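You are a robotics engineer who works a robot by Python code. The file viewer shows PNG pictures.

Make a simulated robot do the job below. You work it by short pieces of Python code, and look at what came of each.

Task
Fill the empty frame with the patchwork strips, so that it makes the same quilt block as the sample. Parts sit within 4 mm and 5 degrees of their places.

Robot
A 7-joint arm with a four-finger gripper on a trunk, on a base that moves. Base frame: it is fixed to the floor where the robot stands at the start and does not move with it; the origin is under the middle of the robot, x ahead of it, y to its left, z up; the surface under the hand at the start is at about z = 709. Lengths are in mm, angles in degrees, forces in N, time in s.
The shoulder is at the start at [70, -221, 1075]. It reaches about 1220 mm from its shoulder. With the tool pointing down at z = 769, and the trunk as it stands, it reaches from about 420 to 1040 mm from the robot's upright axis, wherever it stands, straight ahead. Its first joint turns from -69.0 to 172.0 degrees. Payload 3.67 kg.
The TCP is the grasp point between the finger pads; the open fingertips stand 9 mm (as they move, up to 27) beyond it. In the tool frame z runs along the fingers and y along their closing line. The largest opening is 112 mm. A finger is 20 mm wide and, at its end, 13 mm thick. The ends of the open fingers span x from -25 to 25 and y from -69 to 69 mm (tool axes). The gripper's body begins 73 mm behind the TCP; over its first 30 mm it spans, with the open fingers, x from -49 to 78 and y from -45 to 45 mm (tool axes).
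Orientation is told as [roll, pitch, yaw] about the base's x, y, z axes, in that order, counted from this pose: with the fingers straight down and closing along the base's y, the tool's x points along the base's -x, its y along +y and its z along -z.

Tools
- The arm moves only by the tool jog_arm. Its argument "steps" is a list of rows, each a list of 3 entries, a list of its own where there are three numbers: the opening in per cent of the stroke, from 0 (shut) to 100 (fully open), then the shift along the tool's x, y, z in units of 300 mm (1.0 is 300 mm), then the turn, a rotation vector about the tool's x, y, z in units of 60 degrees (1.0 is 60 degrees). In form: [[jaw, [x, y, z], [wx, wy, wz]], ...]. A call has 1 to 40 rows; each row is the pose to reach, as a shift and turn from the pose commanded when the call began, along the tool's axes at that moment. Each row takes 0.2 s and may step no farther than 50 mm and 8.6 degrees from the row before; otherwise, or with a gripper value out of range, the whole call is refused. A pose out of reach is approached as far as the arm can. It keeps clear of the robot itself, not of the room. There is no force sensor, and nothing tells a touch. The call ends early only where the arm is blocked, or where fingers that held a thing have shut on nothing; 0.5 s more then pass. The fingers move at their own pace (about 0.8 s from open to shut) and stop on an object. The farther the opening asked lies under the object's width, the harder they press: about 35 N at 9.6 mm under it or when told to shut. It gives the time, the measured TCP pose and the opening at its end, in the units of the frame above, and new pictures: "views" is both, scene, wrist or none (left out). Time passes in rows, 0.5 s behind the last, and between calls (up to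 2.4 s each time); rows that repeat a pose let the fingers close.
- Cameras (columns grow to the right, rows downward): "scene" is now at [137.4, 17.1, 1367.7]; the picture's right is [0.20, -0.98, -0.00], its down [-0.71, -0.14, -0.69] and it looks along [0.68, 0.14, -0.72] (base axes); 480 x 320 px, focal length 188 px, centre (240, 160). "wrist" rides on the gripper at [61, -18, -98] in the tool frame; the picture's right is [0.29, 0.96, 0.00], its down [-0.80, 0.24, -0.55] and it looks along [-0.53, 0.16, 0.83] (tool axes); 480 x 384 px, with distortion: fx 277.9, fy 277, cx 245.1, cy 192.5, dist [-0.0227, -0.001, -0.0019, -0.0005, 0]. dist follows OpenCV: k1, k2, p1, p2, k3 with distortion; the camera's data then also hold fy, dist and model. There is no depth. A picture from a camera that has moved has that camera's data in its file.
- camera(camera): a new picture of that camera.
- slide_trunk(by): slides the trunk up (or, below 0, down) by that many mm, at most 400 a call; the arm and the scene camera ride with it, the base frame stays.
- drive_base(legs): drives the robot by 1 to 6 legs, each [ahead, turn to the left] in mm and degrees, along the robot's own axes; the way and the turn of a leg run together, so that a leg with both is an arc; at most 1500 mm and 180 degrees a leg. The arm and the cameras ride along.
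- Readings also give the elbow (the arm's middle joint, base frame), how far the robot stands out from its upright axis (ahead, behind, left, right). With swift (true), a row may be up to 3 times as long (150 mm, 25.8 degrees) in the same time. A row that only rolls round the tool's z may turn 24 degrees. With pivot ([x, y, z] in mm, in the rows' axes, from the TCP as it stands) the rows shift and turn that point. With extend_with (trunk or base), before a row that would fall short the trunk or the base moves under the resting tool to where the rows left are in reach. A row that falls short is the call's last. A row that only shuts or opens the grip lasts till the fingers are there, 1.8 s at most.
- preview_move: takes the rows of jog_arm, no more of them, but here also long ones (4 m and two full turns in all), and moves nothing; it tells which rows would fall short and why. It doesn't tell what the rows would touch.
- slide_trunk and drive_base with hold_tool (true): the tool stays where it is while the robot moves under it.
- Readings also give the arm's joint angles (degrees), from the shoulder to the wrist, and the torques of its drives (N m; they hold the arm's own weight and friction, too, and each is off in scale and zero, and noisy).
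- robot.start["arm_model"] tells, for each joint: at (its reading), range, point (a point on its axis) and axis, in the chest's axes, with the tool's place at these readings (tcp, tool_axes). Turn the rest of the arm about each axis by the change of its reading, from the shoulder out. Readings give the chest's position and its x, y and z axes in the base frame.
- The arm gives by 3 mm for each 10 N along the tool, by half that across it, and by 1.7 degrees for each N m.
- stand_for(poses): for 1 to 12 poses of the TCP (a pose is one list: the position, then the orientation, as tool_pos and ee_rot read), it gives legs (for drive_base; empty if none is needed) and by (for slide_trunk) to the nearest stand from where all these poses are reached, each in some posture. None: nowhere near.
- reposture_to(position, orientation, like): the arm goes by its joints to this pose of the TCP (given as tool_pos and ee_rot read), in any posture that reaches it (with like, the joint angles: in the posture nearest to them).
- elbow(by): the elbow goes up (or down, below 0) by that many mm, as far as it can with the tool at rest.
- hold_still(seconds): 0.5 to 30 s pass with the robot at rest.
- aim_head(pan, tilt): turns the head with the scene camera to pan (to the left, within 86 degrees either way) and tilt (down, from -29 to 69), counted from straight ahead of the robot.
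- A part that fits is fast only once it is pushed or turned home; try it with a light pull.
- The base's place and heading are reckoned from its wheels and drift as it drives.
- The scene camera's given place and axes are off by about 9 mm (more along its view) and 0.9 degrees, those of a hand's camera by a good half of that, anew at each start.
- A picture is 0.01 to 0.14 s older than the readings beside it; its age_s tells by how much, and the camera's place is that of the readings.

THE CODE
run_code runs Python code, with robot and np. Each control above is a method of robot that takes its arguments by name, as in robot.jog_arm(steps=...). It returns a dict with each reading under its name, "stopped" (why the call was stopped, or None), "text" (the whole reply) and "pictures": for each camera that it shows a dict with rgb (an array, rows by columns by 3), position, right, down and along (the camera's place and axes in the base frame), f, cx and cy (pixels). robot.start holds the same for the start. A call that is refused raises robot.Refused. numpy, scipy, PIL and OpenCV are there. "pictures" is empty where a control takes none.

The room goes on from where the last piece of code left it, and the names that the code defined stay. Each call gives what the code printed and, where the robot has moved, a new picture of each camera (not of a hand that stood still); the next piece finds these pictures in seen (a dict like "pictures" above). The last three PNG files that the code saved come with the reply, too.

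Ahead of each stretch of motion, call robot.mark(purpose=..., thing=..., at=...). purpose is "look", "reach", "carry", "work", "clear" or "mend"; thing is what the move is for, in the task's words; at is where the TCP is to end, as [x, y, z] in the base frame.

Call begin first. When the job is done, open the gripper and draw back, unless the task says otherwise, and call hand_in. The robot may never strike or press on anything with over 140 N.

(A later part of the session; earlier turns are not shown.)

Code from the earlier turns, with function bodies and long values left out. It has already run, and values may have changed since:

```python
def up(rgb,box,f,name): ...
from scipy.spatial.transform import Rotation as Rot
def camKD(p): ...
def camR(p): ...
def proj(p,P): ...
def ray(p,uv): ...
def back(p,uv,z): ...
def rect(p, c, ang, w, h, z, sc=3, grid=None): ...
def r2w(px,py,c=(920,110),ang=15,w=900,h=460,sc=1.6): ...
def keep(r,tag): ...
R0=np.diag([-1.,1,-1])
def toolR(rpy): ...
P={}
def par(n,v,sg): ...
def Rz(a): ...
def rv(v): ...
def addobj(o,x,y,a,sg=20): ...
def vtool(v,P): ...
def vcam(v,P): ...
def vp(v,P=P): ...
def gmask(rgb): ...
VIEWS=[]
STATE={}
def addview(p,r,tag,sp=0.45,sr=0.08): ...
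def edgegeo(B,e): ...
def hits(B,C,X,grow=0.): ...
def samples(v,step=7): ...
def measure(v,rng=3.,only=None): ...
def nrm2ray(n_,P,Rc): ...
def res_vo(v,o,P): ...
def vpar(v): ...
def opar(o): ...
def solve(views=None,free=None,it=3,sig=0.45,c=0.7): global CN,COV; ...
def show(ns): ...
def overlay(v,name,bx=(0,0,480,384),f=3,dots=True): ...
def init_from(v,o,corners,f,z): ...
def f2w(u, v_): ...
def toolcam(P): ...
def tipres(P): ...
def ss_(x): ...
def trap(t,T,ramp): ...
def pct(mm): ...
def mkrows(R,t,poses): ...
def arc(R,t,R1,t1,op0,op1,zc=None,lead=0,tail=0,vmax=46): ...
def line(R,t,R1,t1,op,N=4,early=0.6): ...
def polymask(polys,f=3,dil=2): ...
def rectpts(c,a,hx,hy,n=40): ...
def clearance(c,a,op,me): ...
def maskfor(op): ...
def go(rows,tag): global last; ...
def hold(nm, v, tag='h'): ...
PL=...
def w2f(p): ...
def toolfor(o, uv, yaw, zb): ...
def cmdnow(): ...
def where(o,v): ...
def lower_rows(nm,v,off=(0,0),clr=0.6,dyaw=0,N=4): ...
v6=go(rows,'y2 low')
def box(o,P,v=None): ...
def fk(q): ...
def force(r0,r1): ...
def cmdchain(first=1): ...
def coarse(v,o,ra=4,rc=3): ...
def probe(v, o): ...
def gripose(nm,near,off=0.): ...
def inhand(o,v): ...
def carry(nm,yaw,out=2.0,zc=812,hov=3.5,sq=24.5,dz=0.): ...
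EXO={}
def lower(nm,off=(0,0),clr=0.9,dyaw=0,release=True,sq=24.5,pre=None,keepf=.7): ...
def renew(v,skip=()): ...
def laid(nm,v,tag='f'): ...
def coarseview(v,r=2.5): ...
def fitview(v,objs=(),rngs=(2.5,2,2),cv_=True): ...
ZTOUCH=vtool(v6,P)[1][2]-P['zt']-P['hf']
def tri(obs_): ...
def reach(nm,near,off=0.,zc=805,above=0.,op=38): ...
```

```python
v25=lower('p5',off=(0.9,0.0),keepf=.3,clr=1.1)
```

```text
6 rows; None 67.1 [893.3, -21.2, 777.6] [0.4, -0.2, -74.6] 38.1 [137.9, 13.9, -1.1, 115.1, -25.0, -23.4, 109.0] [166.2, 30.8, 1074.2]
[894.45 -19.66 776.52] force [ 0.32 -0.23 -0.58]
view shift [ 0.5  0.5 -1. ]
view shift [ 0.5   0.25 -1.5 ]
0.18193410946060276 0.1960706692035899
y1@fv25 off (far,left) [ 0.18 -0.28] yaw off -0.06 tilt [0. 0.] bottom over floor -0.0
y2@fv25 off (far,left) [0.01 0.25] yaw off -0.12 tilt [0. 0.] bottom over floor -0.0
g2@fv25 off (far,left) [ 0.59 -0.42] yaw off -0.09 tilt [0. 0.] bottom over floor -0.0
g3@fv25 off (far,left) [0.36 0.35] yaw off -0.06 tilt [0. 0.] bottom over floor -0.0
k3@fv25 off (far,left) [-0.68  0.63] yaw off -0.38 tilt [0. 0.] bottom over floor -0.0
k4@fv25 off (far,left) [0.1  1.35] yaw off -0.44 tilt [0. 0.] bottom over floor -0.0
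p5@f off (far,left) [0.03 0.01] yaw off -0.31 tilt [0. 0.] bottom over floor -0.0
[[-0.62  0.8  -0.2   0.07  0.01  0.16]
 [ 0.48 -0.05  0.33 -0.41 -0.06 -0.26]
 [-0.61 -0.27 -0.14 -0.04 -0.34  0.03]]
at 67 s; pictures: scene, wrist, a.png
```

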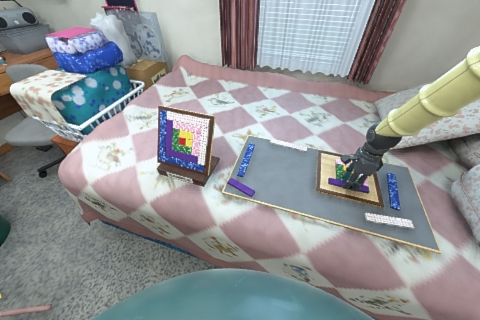

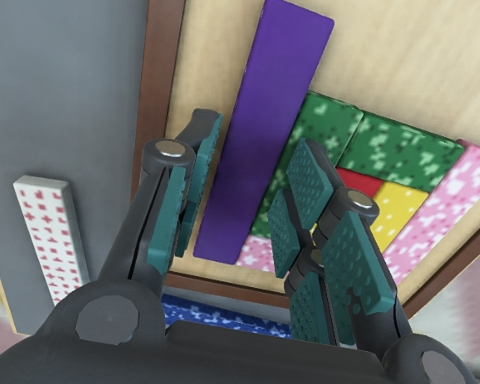

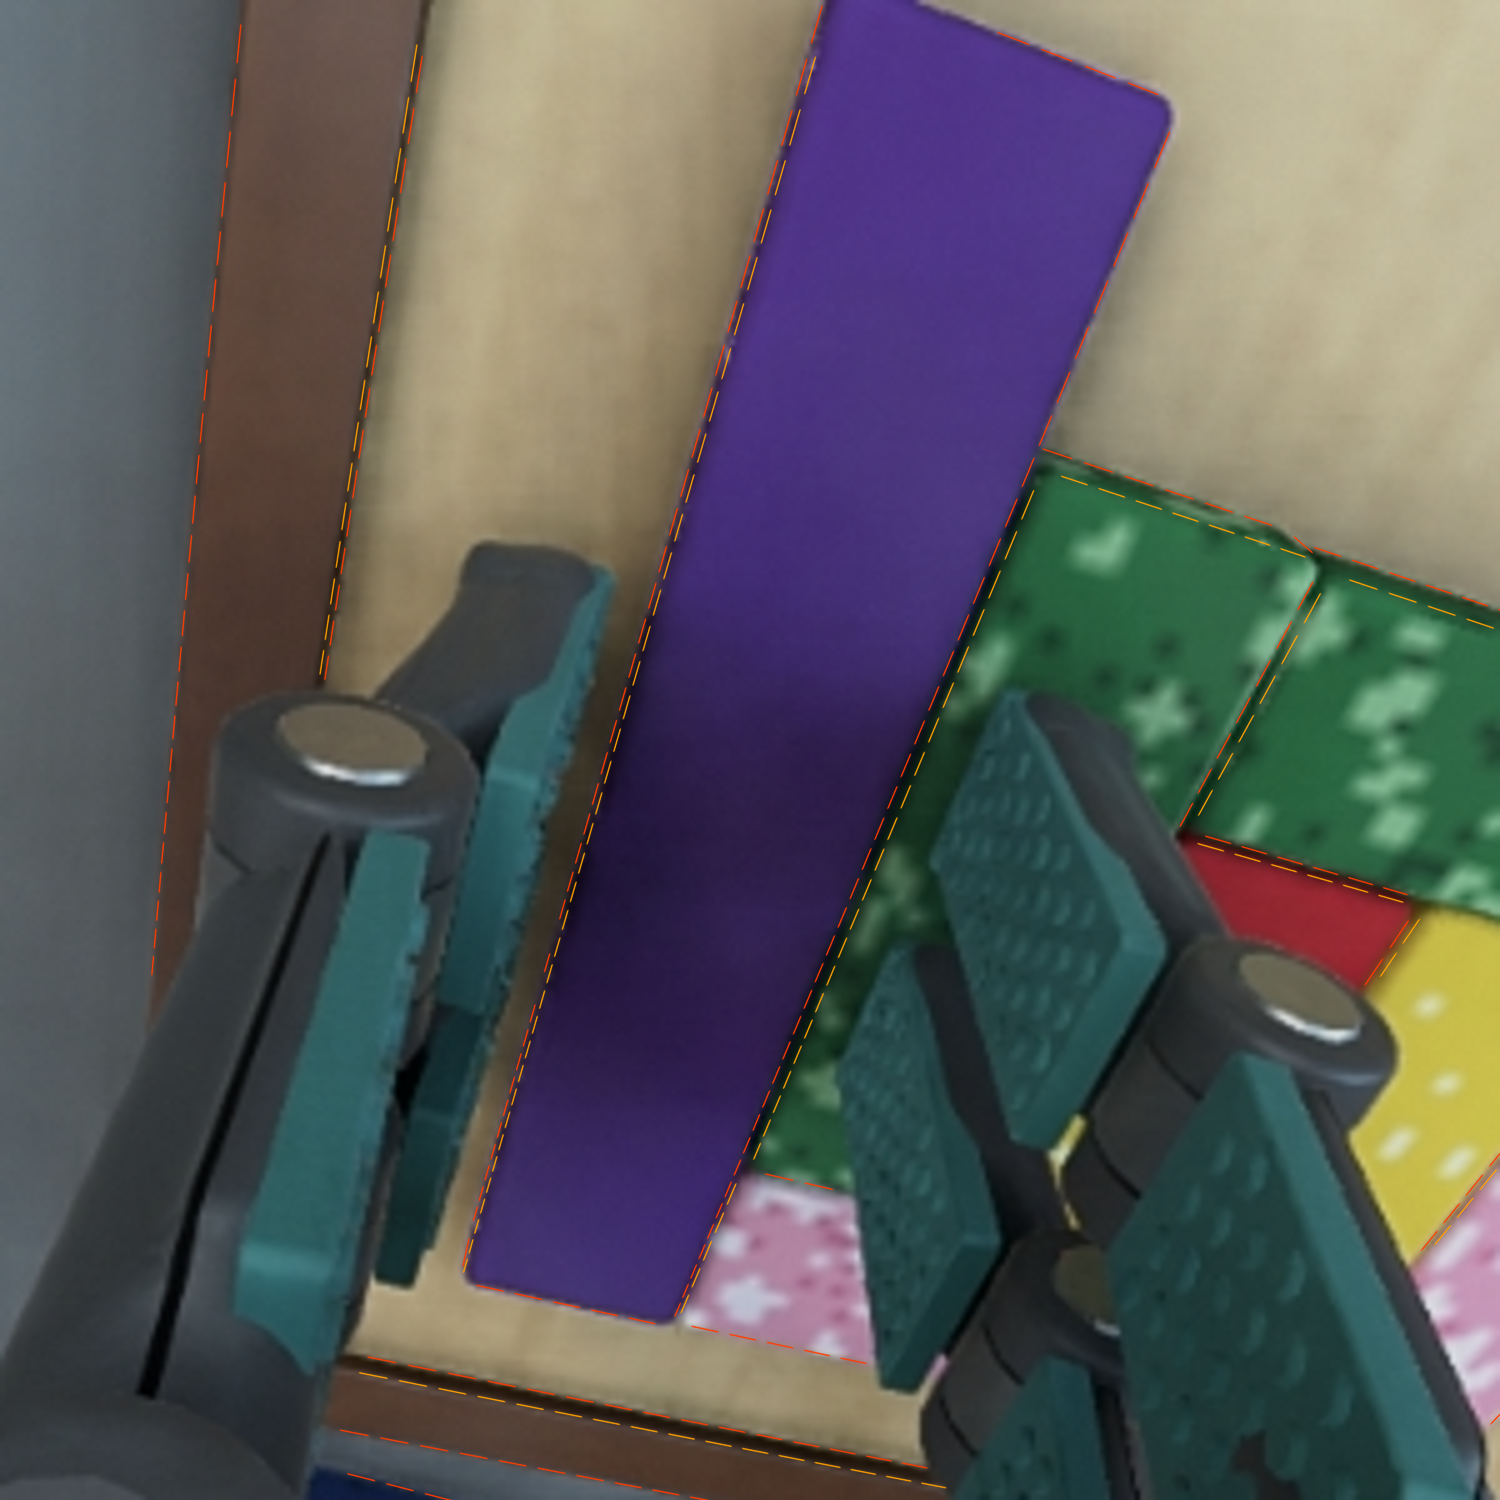

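```python
v26=reach('w5',-68,zc=800)
```

```text
-68.01567526390504 [ 823.07 -174.47  755.62] {}
11 rows; None 69.8 [824.3, -176.1, 756.1] [0.0, -0.2, -68.2] 38.1 [143.4, 23.5, -14.9, 126.0, -37.6, -15.0, 100.0] [165.9, 30.4, 1073.8]
[ 0.5   0.25 -0.5 ] (np.float64(0.0), np.float64(0.25))
0.242679157815221 0.2002297670406348
w5@t in tool [ 1.15 -0.47 28.45] yaw 0.1 pad depth 3.36
[[ 0.43 -0.02  0.32 -0.41 -0.06 -0.27]
 [-0.66 -0.24 -0.14 -0.04 -0.34  0.03]
 [ 0.43 -0.82 -0.02 -0.1  -0.13 -0.1 ]]
at 70 s; pictures: scene, wrist, a.png
```

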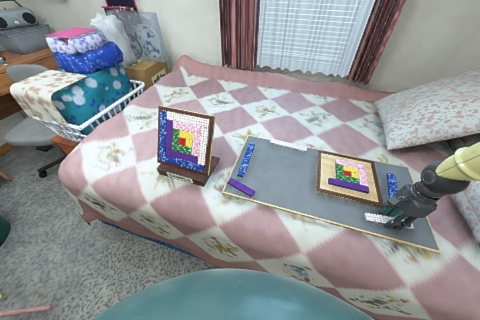

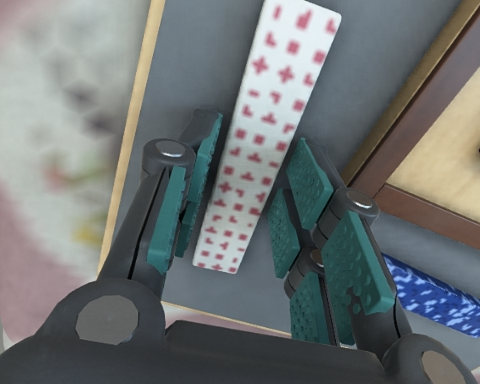

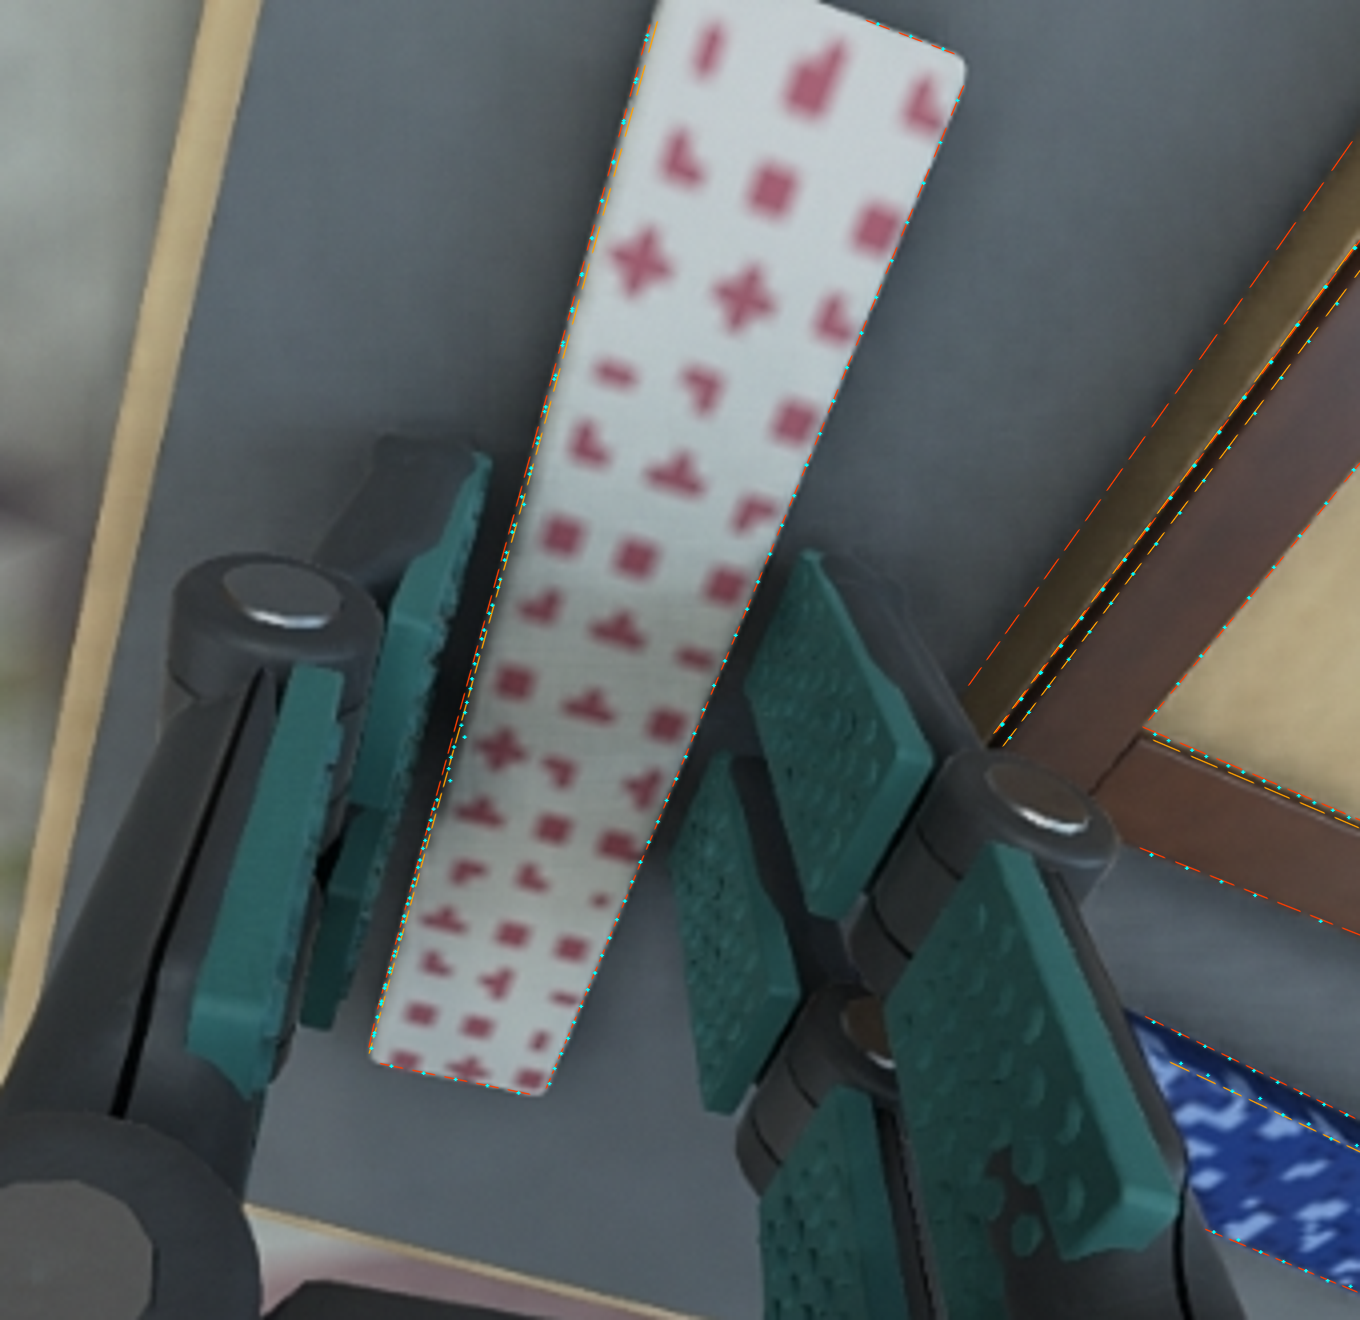

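```python
v27=carry('w5',0,out=2.5)
```

```text
18 rows; None 74.1 [978.5, -93.4, 780.8] [-0.1, -0.1, 15.1] 29.7 [134.8, 38.5, 11.3, 104.6, -56.6, -43.0, 33.3] [165.8, 30.3, 1074.9]
[976.41 -93.44 781.45]
view shift [-1.    0.25  0.  ]
0.3190924745190673 0.19655842369751172
{'w5@h.x': ((1.43), 0.14), 'w5@h.y': ((-0.32), 0.14), 'w5@h.z': ((28.58), 0.36), 'w5@h.a': ((0.06), 0.13), 'w5@h.rx': ((-0.17), 0.86), 'w5@h.ry': ((0.37), 0.33)}
w5@h off (far,left) [ 0.42 -2.38] yaw off -0.02 tilt [0.07 0.22] bottom over floor 12.59
[[-0.66 -0.06 -0.07 -0.08 -0.31  0.06]
 [ 0.42 -0.85  0.03 -0.1  -0.13 -0.11]
 [ 0.57  0.2  -1.11 -0.05 -0.17 -0.08]]
at 74 s; pictures: scene, wrist, a.png
```

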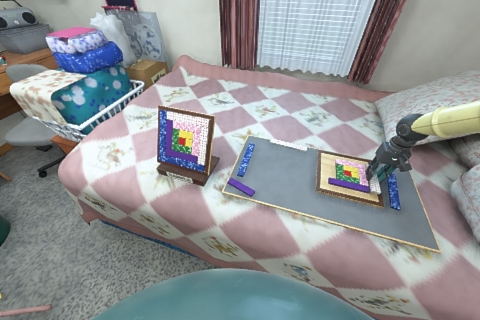

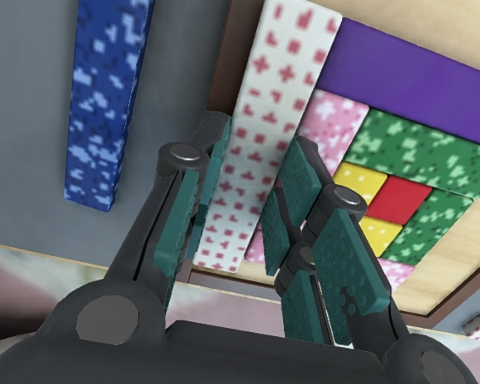

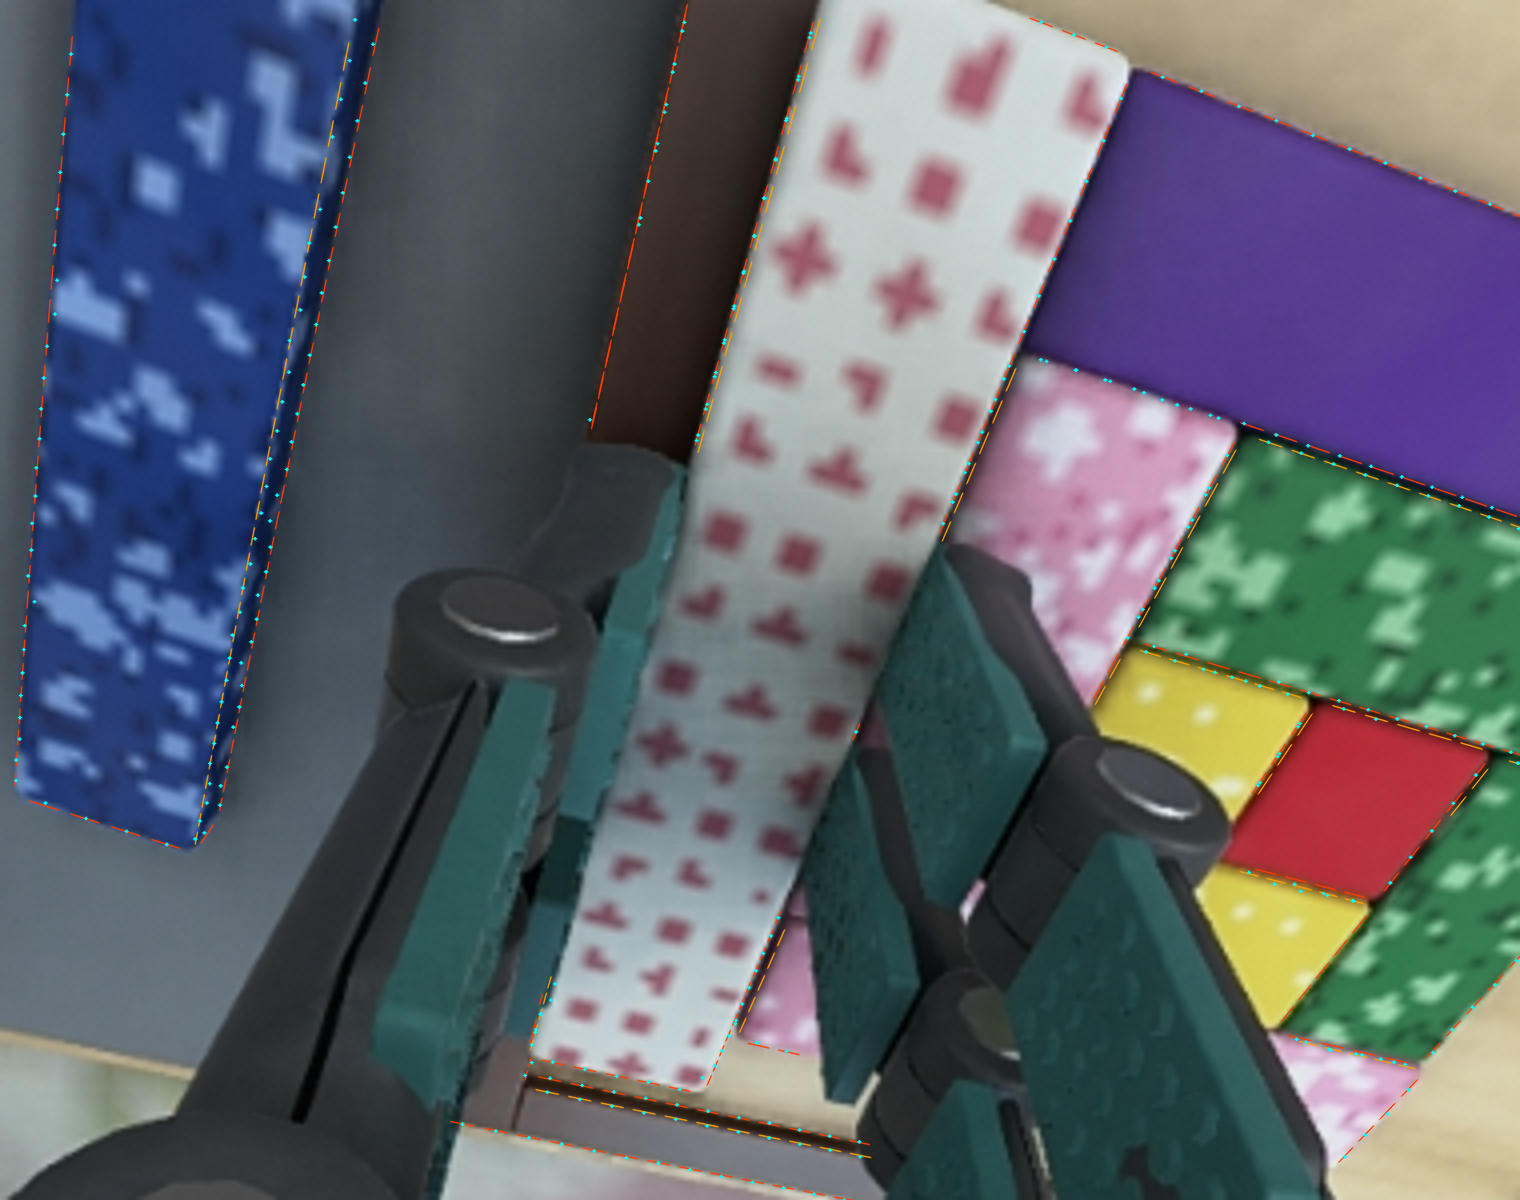

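```python
def lower(nm,off=(0,0),clr=1.1,dyaw=0,release=True,sq=24.5,pre=None,keepf=.35):
    v=VIEWS[-1]; o=STATE[nm]; pl=PL[nm]; ch,er=cmdchain(); R,t=ch[-1]; t=t+keepf*er[-1][:3]; R=rv(keepf*er[-1][3:])@R
    Rb=R@rv([P[o+'.rx'],P[o+'.ry'],0])@R0@Rz(P[o+'.a']); q=np.array([P[o+'.x'],P[o+'.y'],P[o+'.z']])
    ya=np.degrees(np.arctan2(Rb[1,0],Rb[0,0])); dy=-((ya-P['fa']-pl[2]-dyaw+45)%90-45)
    R1=Rz(dy)@R; uv=np.array(pl[:2])*P['U']
    t1=np.r_[f2w(*(uv+off)),0]-R1@q; t1[2]=P['zt']+P['hf']+ZTOUCH+clr
    t0=t.copy() if pre is None else np.r_[f2w(*(uv+pre)),0]-R1@q
    w=Rot.from_matrix(R.T@R1).as_rotvec(); out=[]
    for hz,hx in [(.3,0),(.75,0),(1,.35),(1,.9),(1,1)]:
        p=t0+hx*(t1-t0); p[2]=t[2]+hz*(t1[2]-t[2]); out.append((sq,p,w))
    if release: out.append((38,t1,w))
    v=go(mkrows(R,t,out),nm+(' let go' if release else ' low')); print(t1,'force',force(VIEWS[-2]['r'],v['r']))
    if release: laid(nm,v)
    else:
        v['contact']=True; old=renew(v,[nm]); o=hold(nm,v,'h2'); print(fitview(v,[o]+old),solve(it=2)); show(opar(o)[:6])
        for o2 in old+[o]: where(o2,v)
        rimgap(o,v)
    print(cmdchain()[1][-3:]); overlay(v,'a.png',(100,0,400,300),5,dots=False); return v
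def rimgap(o,v):
    Rb,c,h,_=box(o,P,v); cs=np.array([w2f(c+Rb@(h*[a,b,-1])) for a in(-1,1) for b in(-1,1)])
    print('corners (far,left)',cs.round(1).tolist(),'rim at',round(P['fi'],2))
def letgo(nm,d=(0,0)):
    R,t=cmdnow(); z3=np.zeros(3); t1=t+Rz(P['fa'])@[d[0],d[1],0]
    v=go(mkrows(R,t,([(24.5,t1,z3)]*2 if any(d) else [])+[(38,t1,z3)]),nm+' let go'); o=laid(nm,v); rimgap(o,v)
    overlay(v,'a.png',(100,0,400,300),5,dots=False); return v
ZTOUCH=vtool(v6,P)[1][2]-P['zt']-P['hf']; print(ZTOUCH)
v28=lower('w5',off=(0,1.5),release=False,clr=1.3)
```

```text
41.6835630310652
5 rows; None 75.1 [977.0, -89.8, 776.6] [-0.2, -0.1, 15.1] 29.7 [134.3, 38.1, 11.3, 104.7, -56.7, -42.5, 33.6] [165.7, 30.3, 1074.9]
[975.66 -89.64 776.9 ] force [ 0.38  0.25 -1.24]
view shift [-0.25 -0.5   0.  ]
0.14734903688675788 0.19609509895566585
{'w5@h2.x': ((1.48), 0.15), 'w5@h2.y': ((-0.29), 0.17), 'w5@h2.z': ((28.8), 0.52), 'w5@h2.a': ((0.01), 0.15), 'w5@h2.rx': ((-0.43), 1.05), 'w5@h2.ry': ((0.23), 0.45)}
y1@fv28 off (far,left) [0.52 0.52] yaw off -0.08 tilt [0. 0.] bottom over floor 0.0
y2@fv28 off (far,left) [0.09 0.61] yaw off -0.14 tilt [0. 0.] bottom over floor 0.0
g2@fv28 off (far,left) [1.53 0.22] yaw off -0.13 tilt [0. 0.] bottom over floor 0.0
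g3@fv28 off (far,left) [0.59 0.3 ] yaw off -0.29 tilt [0. 0.] bottom over floor 0.0
k3@fv28 off (far,left) [-0.59  0.97] yaw off -0.35 tilt [0. 0.] bottom over floor 0.0
k4@fv28 off (far,left) [0.12 1.99] yaw off -0.46 tilt [0. 0.] bottom over floor 0.0
p5@fv28 off (far,left) [0.49 0.16] yaw off -0.2 tilt [0. 0.] bottom over floor 0.0
w5@h2 off (far,left) [0.29 0.8 ] yaw off -0.13 tilt [0.28 0.14] bottom over floor 8.61
corners (far,left) [[-74.3, -103.6], [-74.3, -74.4], [74.8, -103.9], [74.9, -74.7]] rim at 105.51
[[ 0.43 -0.85  0.03 -0.1  -0.13 -0.11]
 [ 0.57  0.24 -1.12 -0.05 -0.18 -0.08]
 [ 0.69 -0.51 -0.72 -0.13 -0.12 -0.12]]
at 75 s; pictures: scene, wrist, a.png
```

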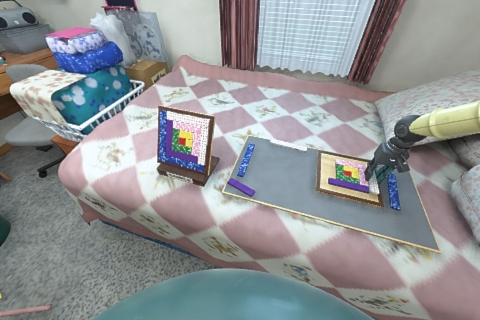

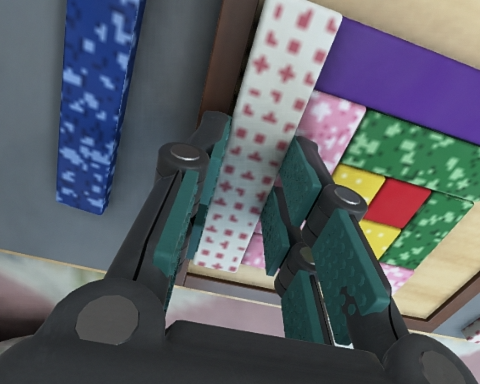

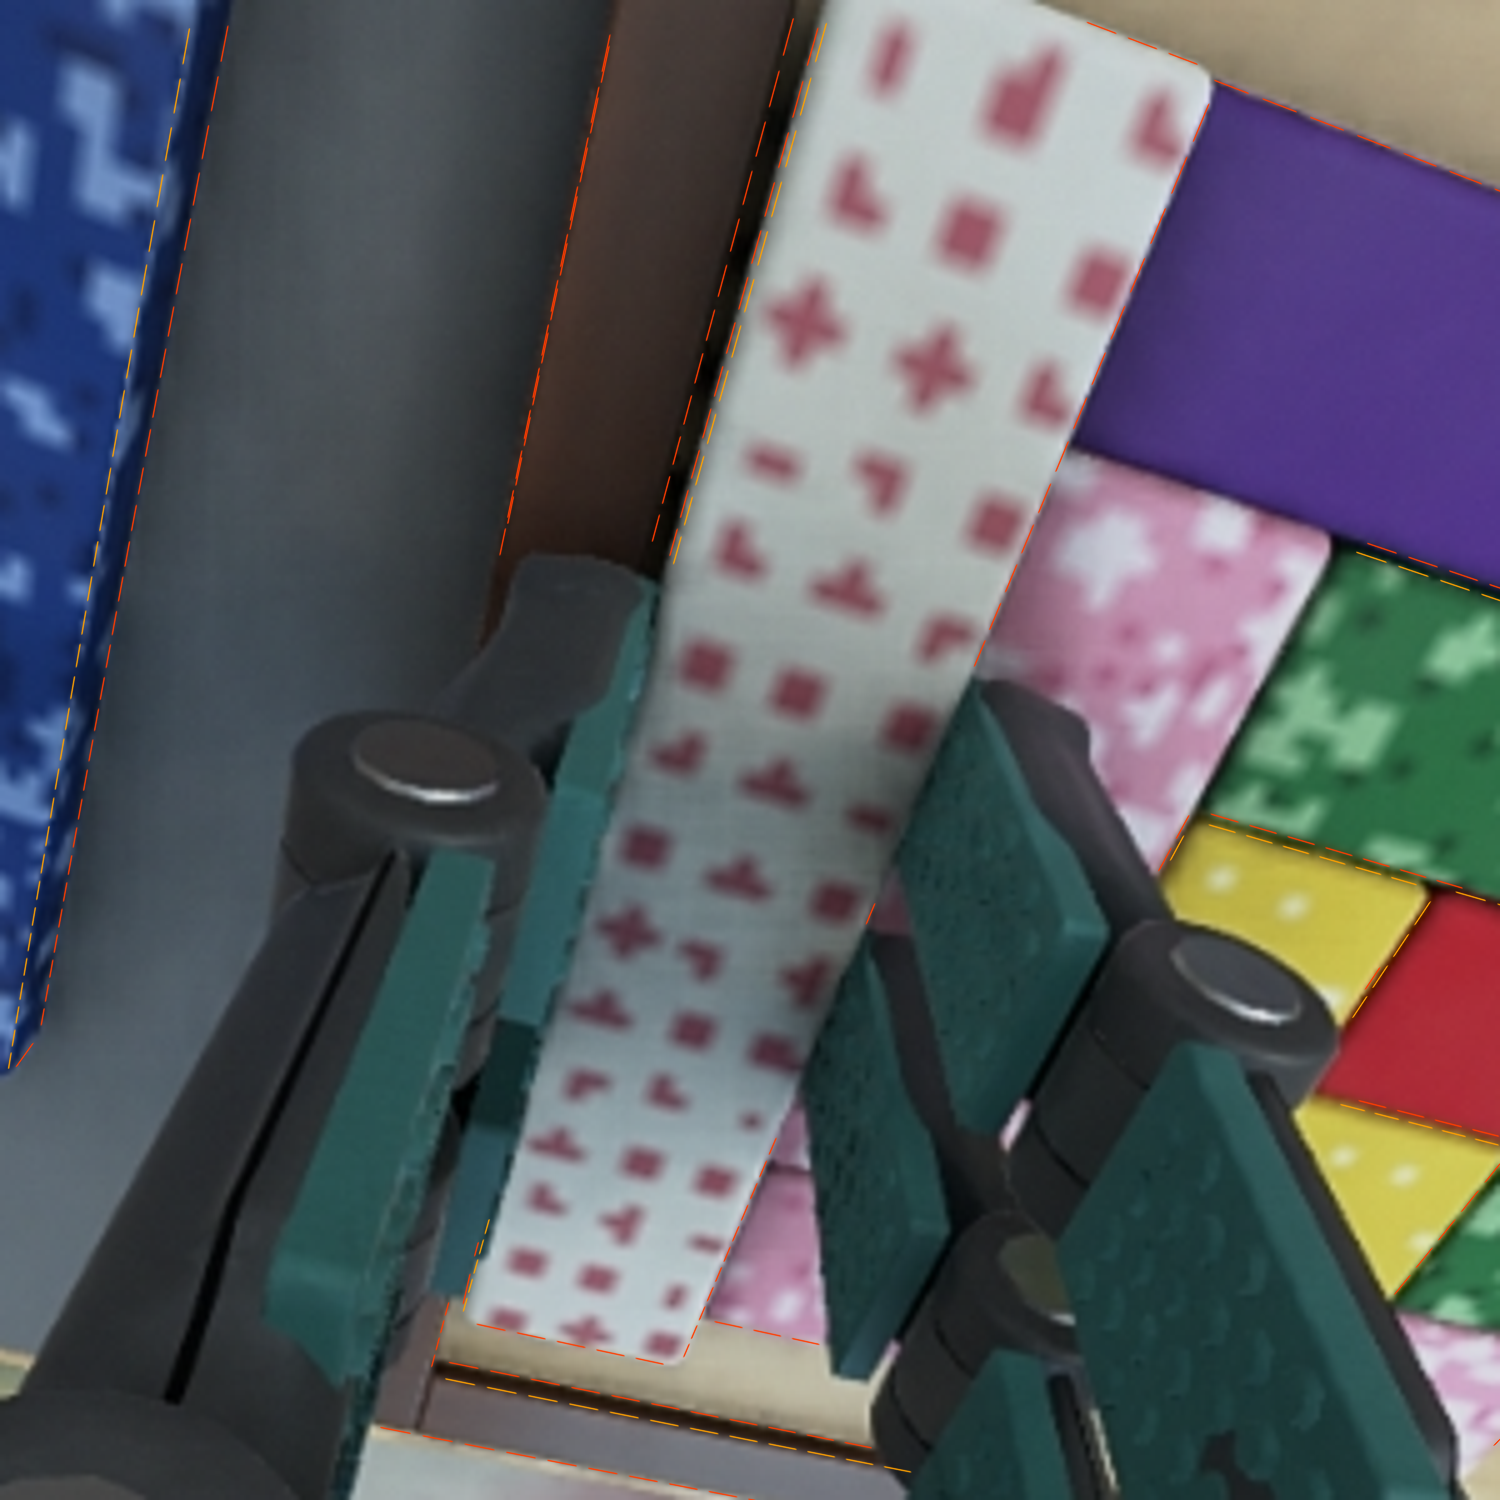

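```python
v29=letgo('w5')
```

```text
1 rows; None 75.9 [977.2, -89.8, 776.6] [-0.1, -0.1, 15.1] 37.7 [134.3, 38.1, 11.3, 104.6, -56.6, -42.5, 33.5] [165.7, 30.2, 1074.9]
view shift [0.25 0.   0.  ]
view shift [ 0.   -0.25  0.  ]
0.1762021758950719 0.19623615959252697
y1@fv29 off (far,left) [0.57 0.53] yaw off -0.09 tilt [0. 0.] bottom over floor -0.0
y2@fv29 off (far,left) [0.07 0.81] yaw off -0.15 tilt [0. 0.] bottom over floor -0.0
g2@fv29 off (far,left) [0.92 0.43] yaw off -0.24 tilt [0. 0.] bottom over floor -0.0
g3@fv29 off (far,left) [0.62 0.32] yaw off -0.33 tilt [0. 0.] bottom over floor -0.0
k3@fv29 off (far,left) [-0.45  0.64] yaw off -0.36 tilt [0. 0.] bottom over floor -0.0
k4@fv29 off (far,left) [-0.06  2.21] yaw off -0.55 tilt [0. 0.] bottom over floor -0.0
p5@fv29 off (far,left) [0.49 0.18] yaw off -0.25 tilt [0. 0.] bottom over floor -0.0
w5@f off (far,left) [0.06 1.41] yaw off 0.07 tilt [0. 0.] bottom over floor -0.0
corners (far,left) [[-74.5, -103.3], [-74.5, -74.0], [74.7, -103.1], [74.6, -73.8]] rim at 105.53
at 76 s; pictures: scene, wrist, a.png
```

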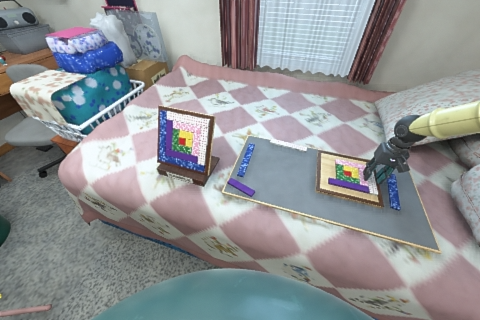

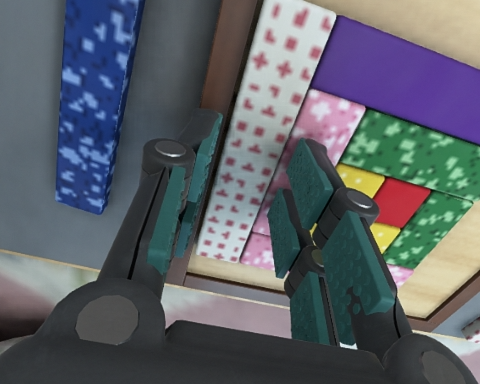

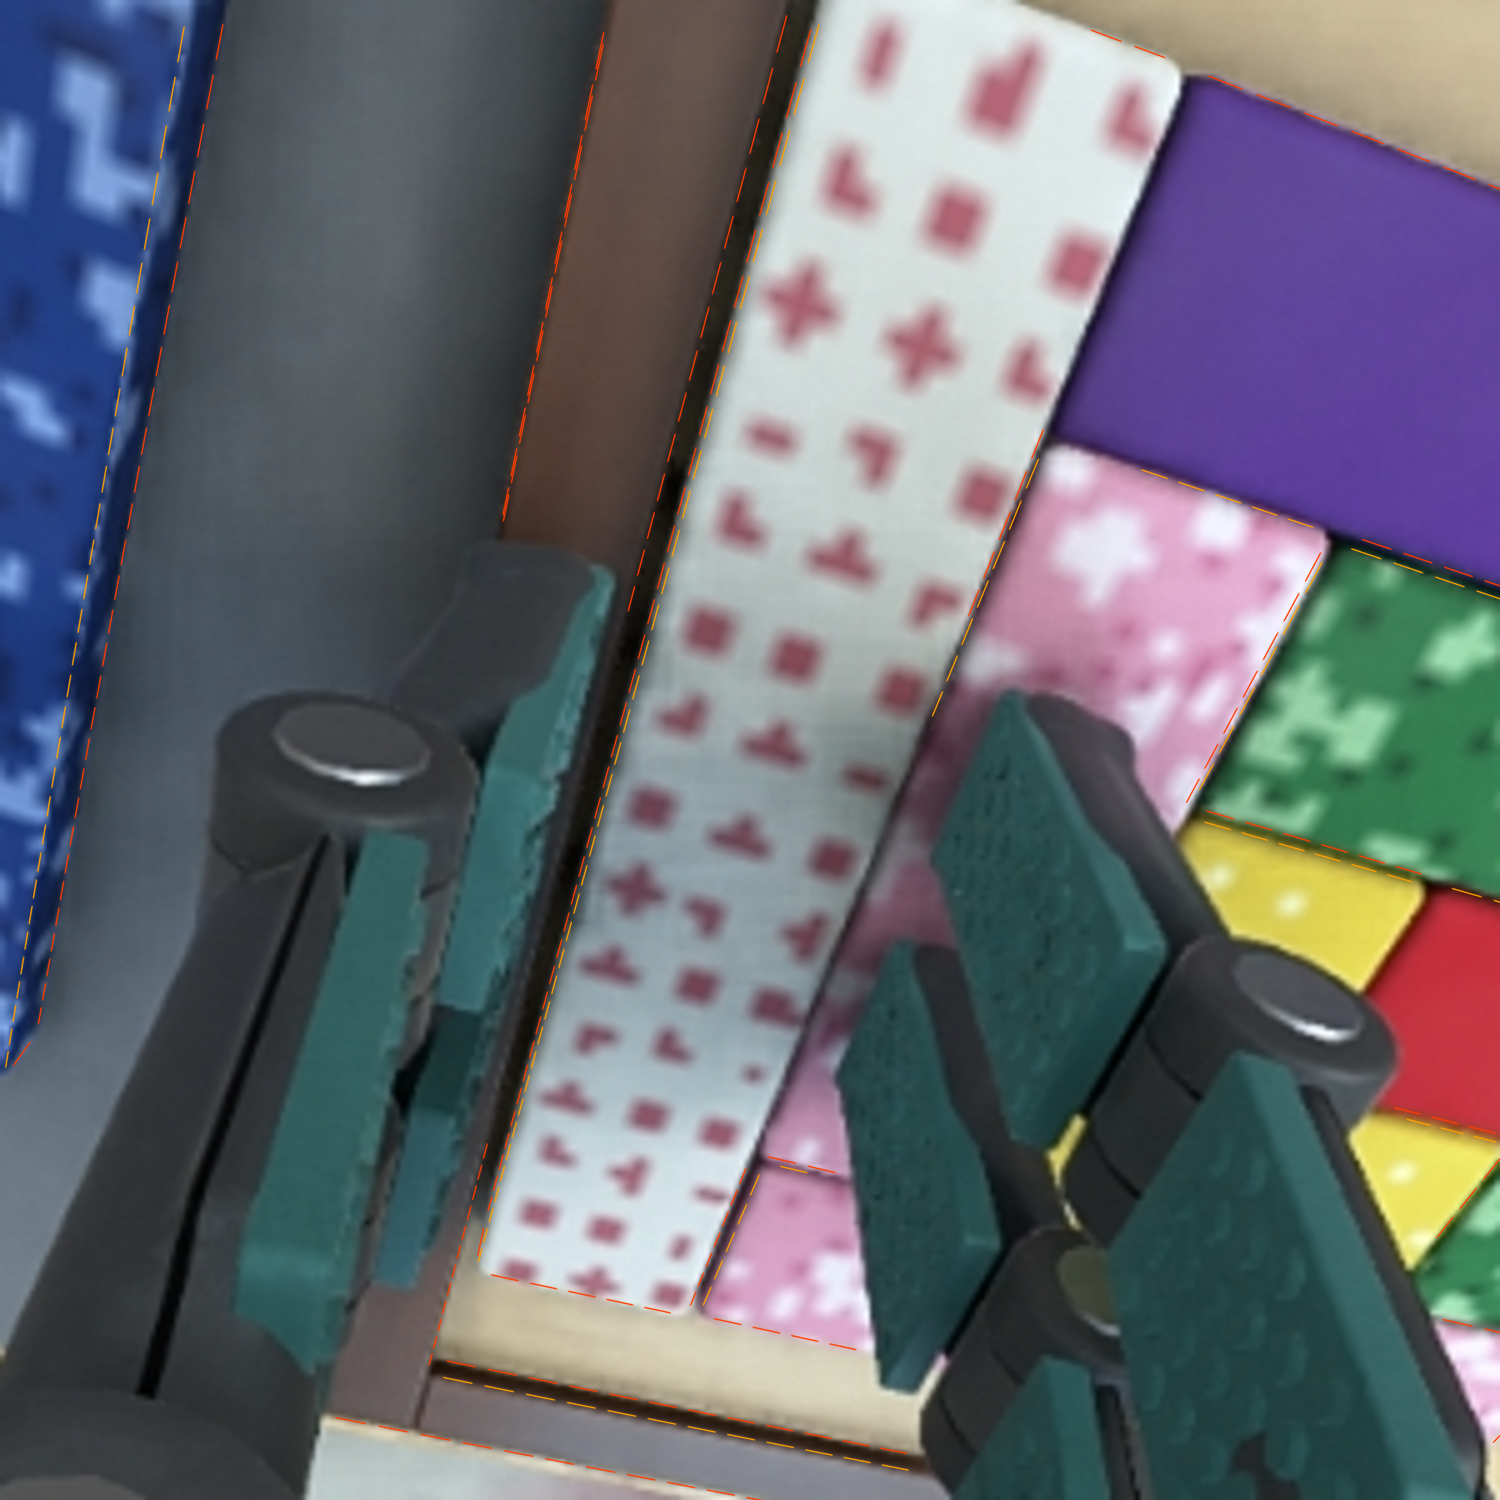

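```python
v30=reach('p4',88)
```

```text
88.41126154690986 [659.81 338.96 755.73] {}
19 rows; None 80.2 [660.5, 336.9, 755.5] [0.0, -0.1, 88.2] 37.7 [123.6, 1.0, 42.6, 114.0, -65.7, -38.7, 19.6] [165.3, 30.9, 1076.1]
[-1.5   0.25 -1.  ] (np.float64(-0.25), np.float64(0.0))
0.3483988623795471 0.19892478377974346
p4@t in tool [-0.7  -1.12 27.96] yaw 0.13 pad depth 3.86
[[ 0.68 -0.49 -0.68 -0.12 -0.12 -0.11]
 [ 0.65 -0.04 -0.49 -0.1  -0.08 -0.16]
 [-0.45 -0.64 -0.52  0.04  0.04 -0.2 ]]
at 80 s; pictures: scene, wrist, a.png
```

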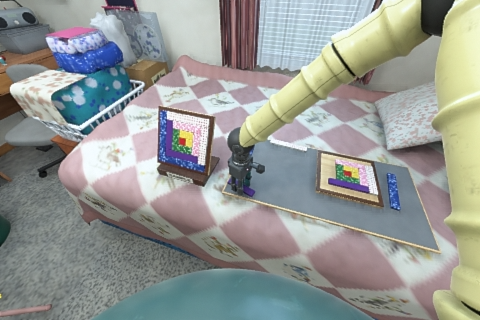

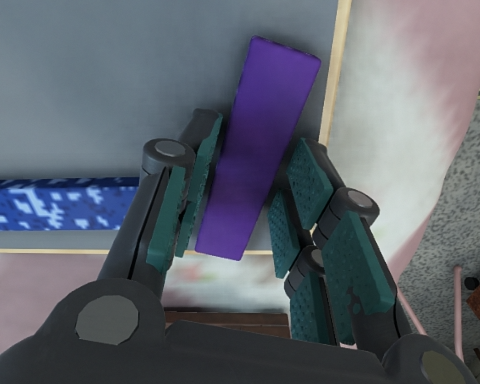

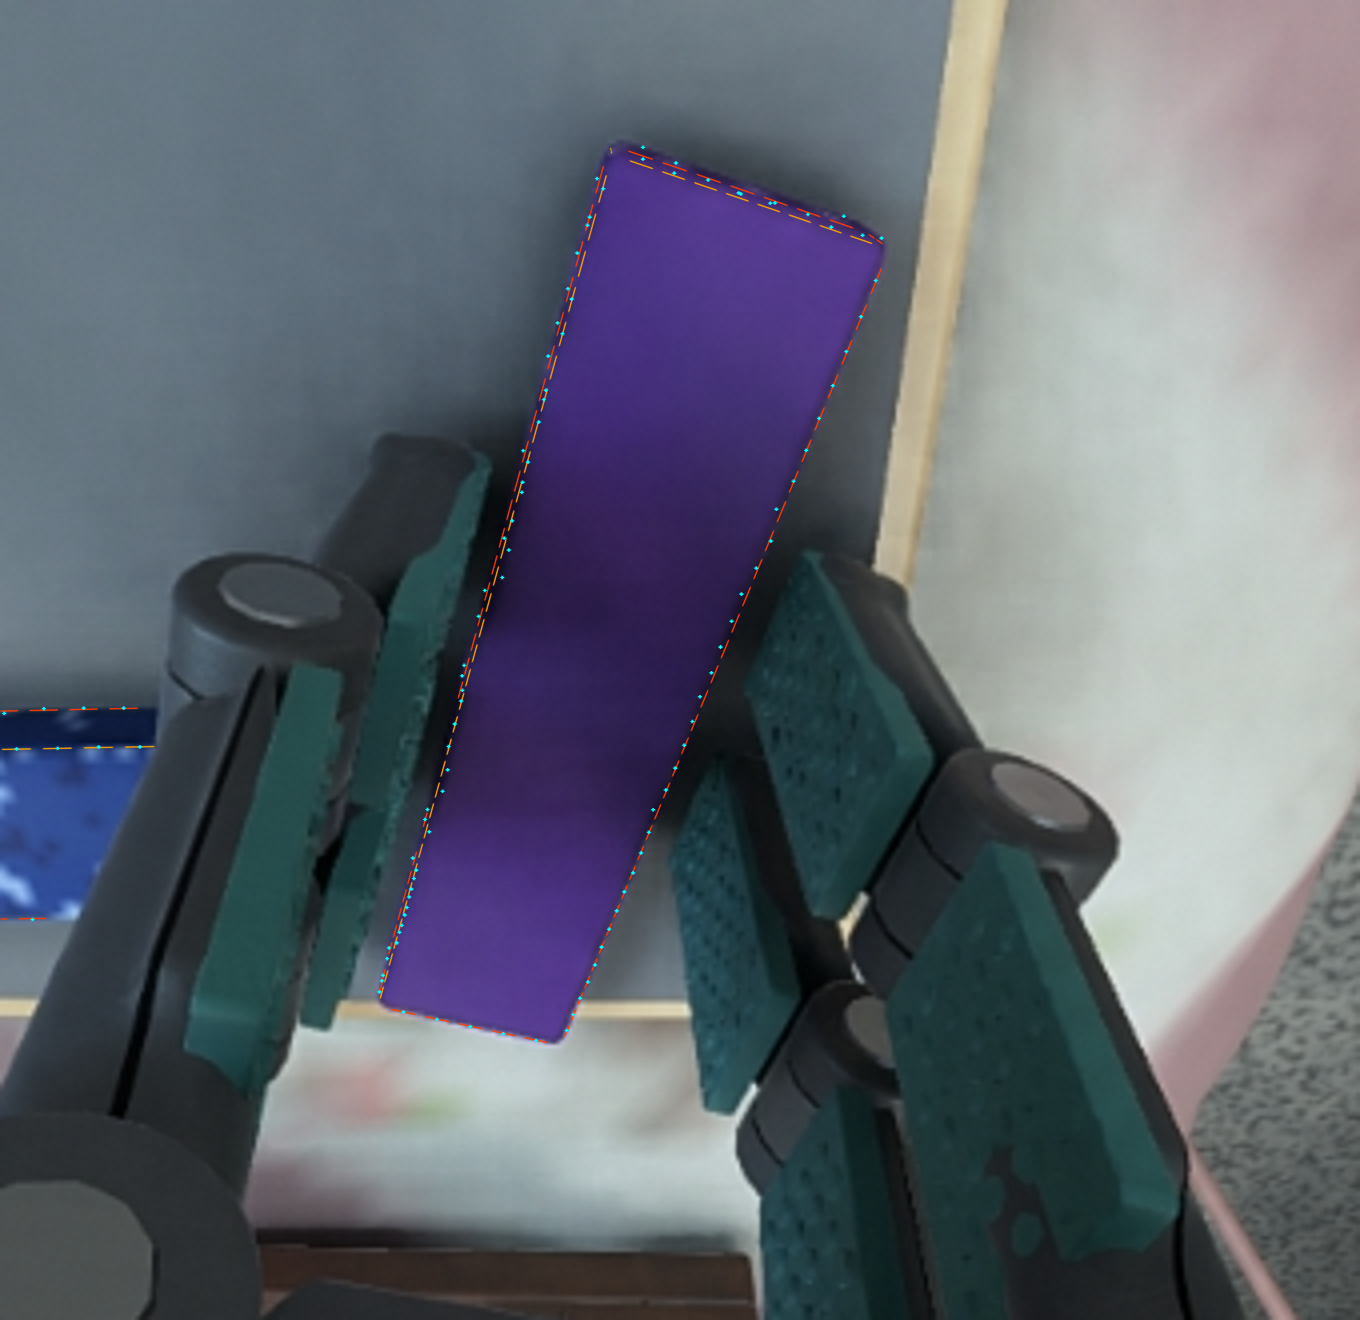

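```python
EXO['p4']=(2.8,0)
v31=carry('p4',0,out=4.3,dz=0.6)
```

```text
18 rows; None 84.4 [951.2, 60.3, 780.7] [0.1, -0.2, 15.4] 29.5 [129.6, 25.7, 19.3, 103.8, -51.7, -40.9, 42.8] [166.1, 30.4, 1073.4]
[950.77  61.91 781.64]
view shift [ 0.   1.  -0.5]
0.33871730381330123 0.19997343135589637
{'p4@h.x': ((0.01), 0.17), 'p4@h.y': ((-0.32), 0.14), 'p4@h.z': ((28.63), 0.36), 'p4@h.a': ((-0.14), 0.14), 'p4@h.rx': ((0.26), 0.87), 'p4@h.ry': ((0.26), 0.37)}
p4@h off (far,left) [2.35 4.3 ] yaw off 0.11 tilt [-0.08  0.19] bottom over floor 12.82
[[ 0.64 -0.1  -0.52 -0.09 -0.11 -0.15]
 [-0.4  -0.69 -0.51  0.03  0.05 -0.2 ]
 [ 0.3  -0.16 -1.02  0.18 -0.02  0.23]]
at 84 s; pictures: scene, wrist, a.png
```

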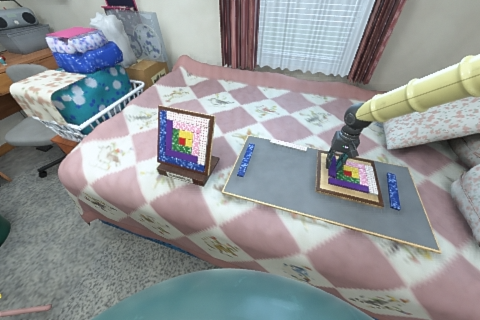

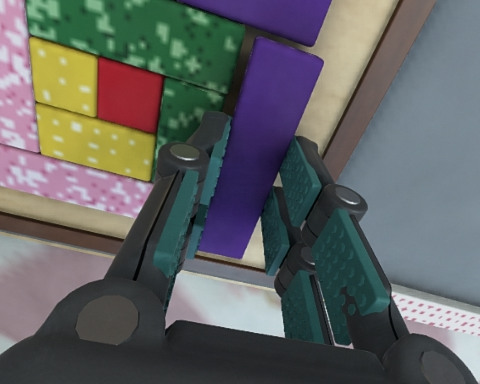

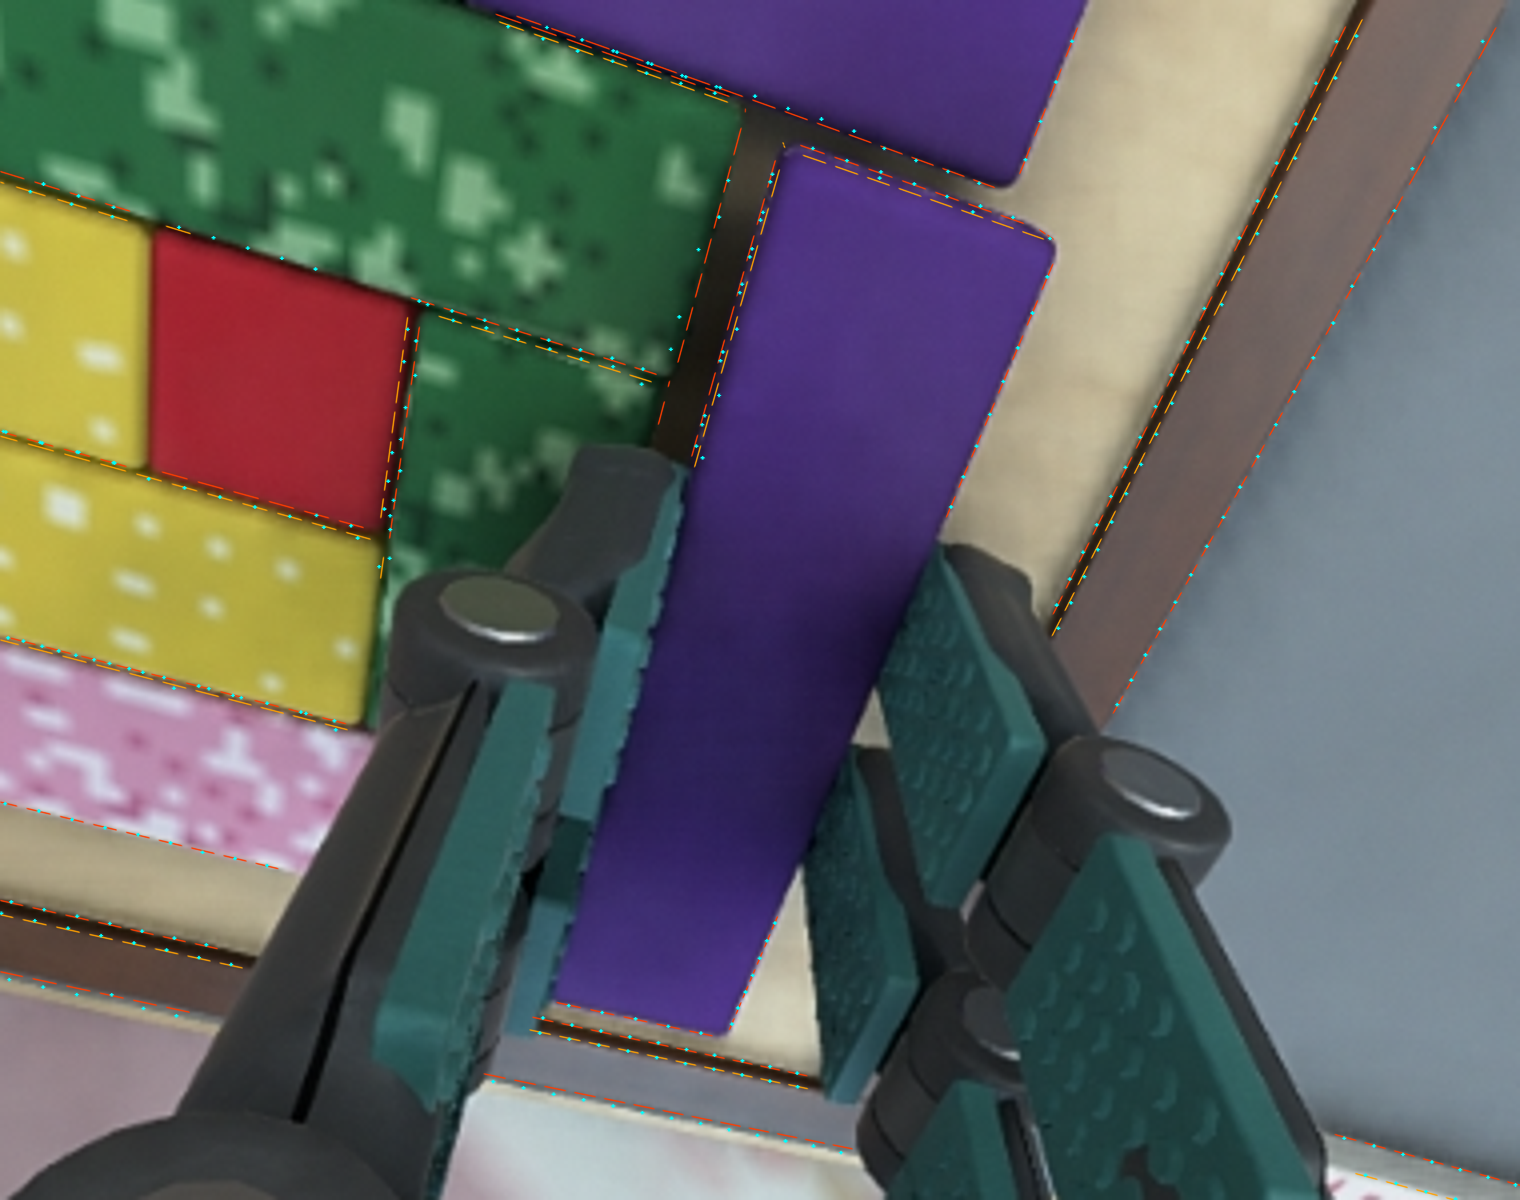

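```python
v32=lower('p4',off=(0.5,-0.9),clr=1.3)
```

```text
6 rows; None 85.9 [950.8, 56.4, 777.3] [0.2, -0.2, 15.5] 38.1 [129.6, 26.0, 18.8, 104.0, -51.9, -40.4, 42.5] [166.1, 30.4, 1073.4]
[950.65  56.29 776.9 ] force [-0.6   0.33  2.17]
view shift [-0.25  0.    0.  ]
view shift [-0.25  0.    0.  ]
0.26223844220555653 0.2012194128346307
y1@fv32 off (far,left) [-0.03  0.69] yaw off -0.35 tilt [0. 0.] bottom over floor -0.0
y2@fv32 off (far,left) [-0.31  0.78] yaw off -0.23 tilt [0. 0.] bottom over floor -0.0
g2@fv32 off (far,left) [ 0.15 -0.05] yaw off 0.08 tilt [0. 0.] bottom over floor -0.0
g3@fv32 off (far,left) [0.04 0.64] yaw off -0.1 tilt [0. 0.] bottom over floor -0.0
k3@fv32 off (far,left) [-0.69  1.41] yaw off -0.25 tilt [0. 0.] bottom over floor -0.0
k4@fv32 off (far,left) [-0.53  1.84] yaw off -0.49 tilt [0. 0.] bottom over floor -0.0
p5@fv32 off (far,left) [0.06 0.63] yaw off -0.16 tilt [0. 0.] bottom over floor -0.0
w5@fv32 off (far,left) [0.07 1.4 ] yaw off 0.09 tilt [0. 0.] bottom over floor -0.0
p4@f off (far,left) [0.21 1.42] yaw off 0.3 tilt [0. 0.] bottom over floor -0.0
[[-0.36 -0.68 -0.55  0.03  0.05 -0.21]
 [ 0.31 -0.15 -1.05  0.17 -0.01  0.23]
 [-0.15 -0.28  0.27  0.24 -0.05  0.21]]
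at 86 s; pictures: scene, wrist, a.png
```

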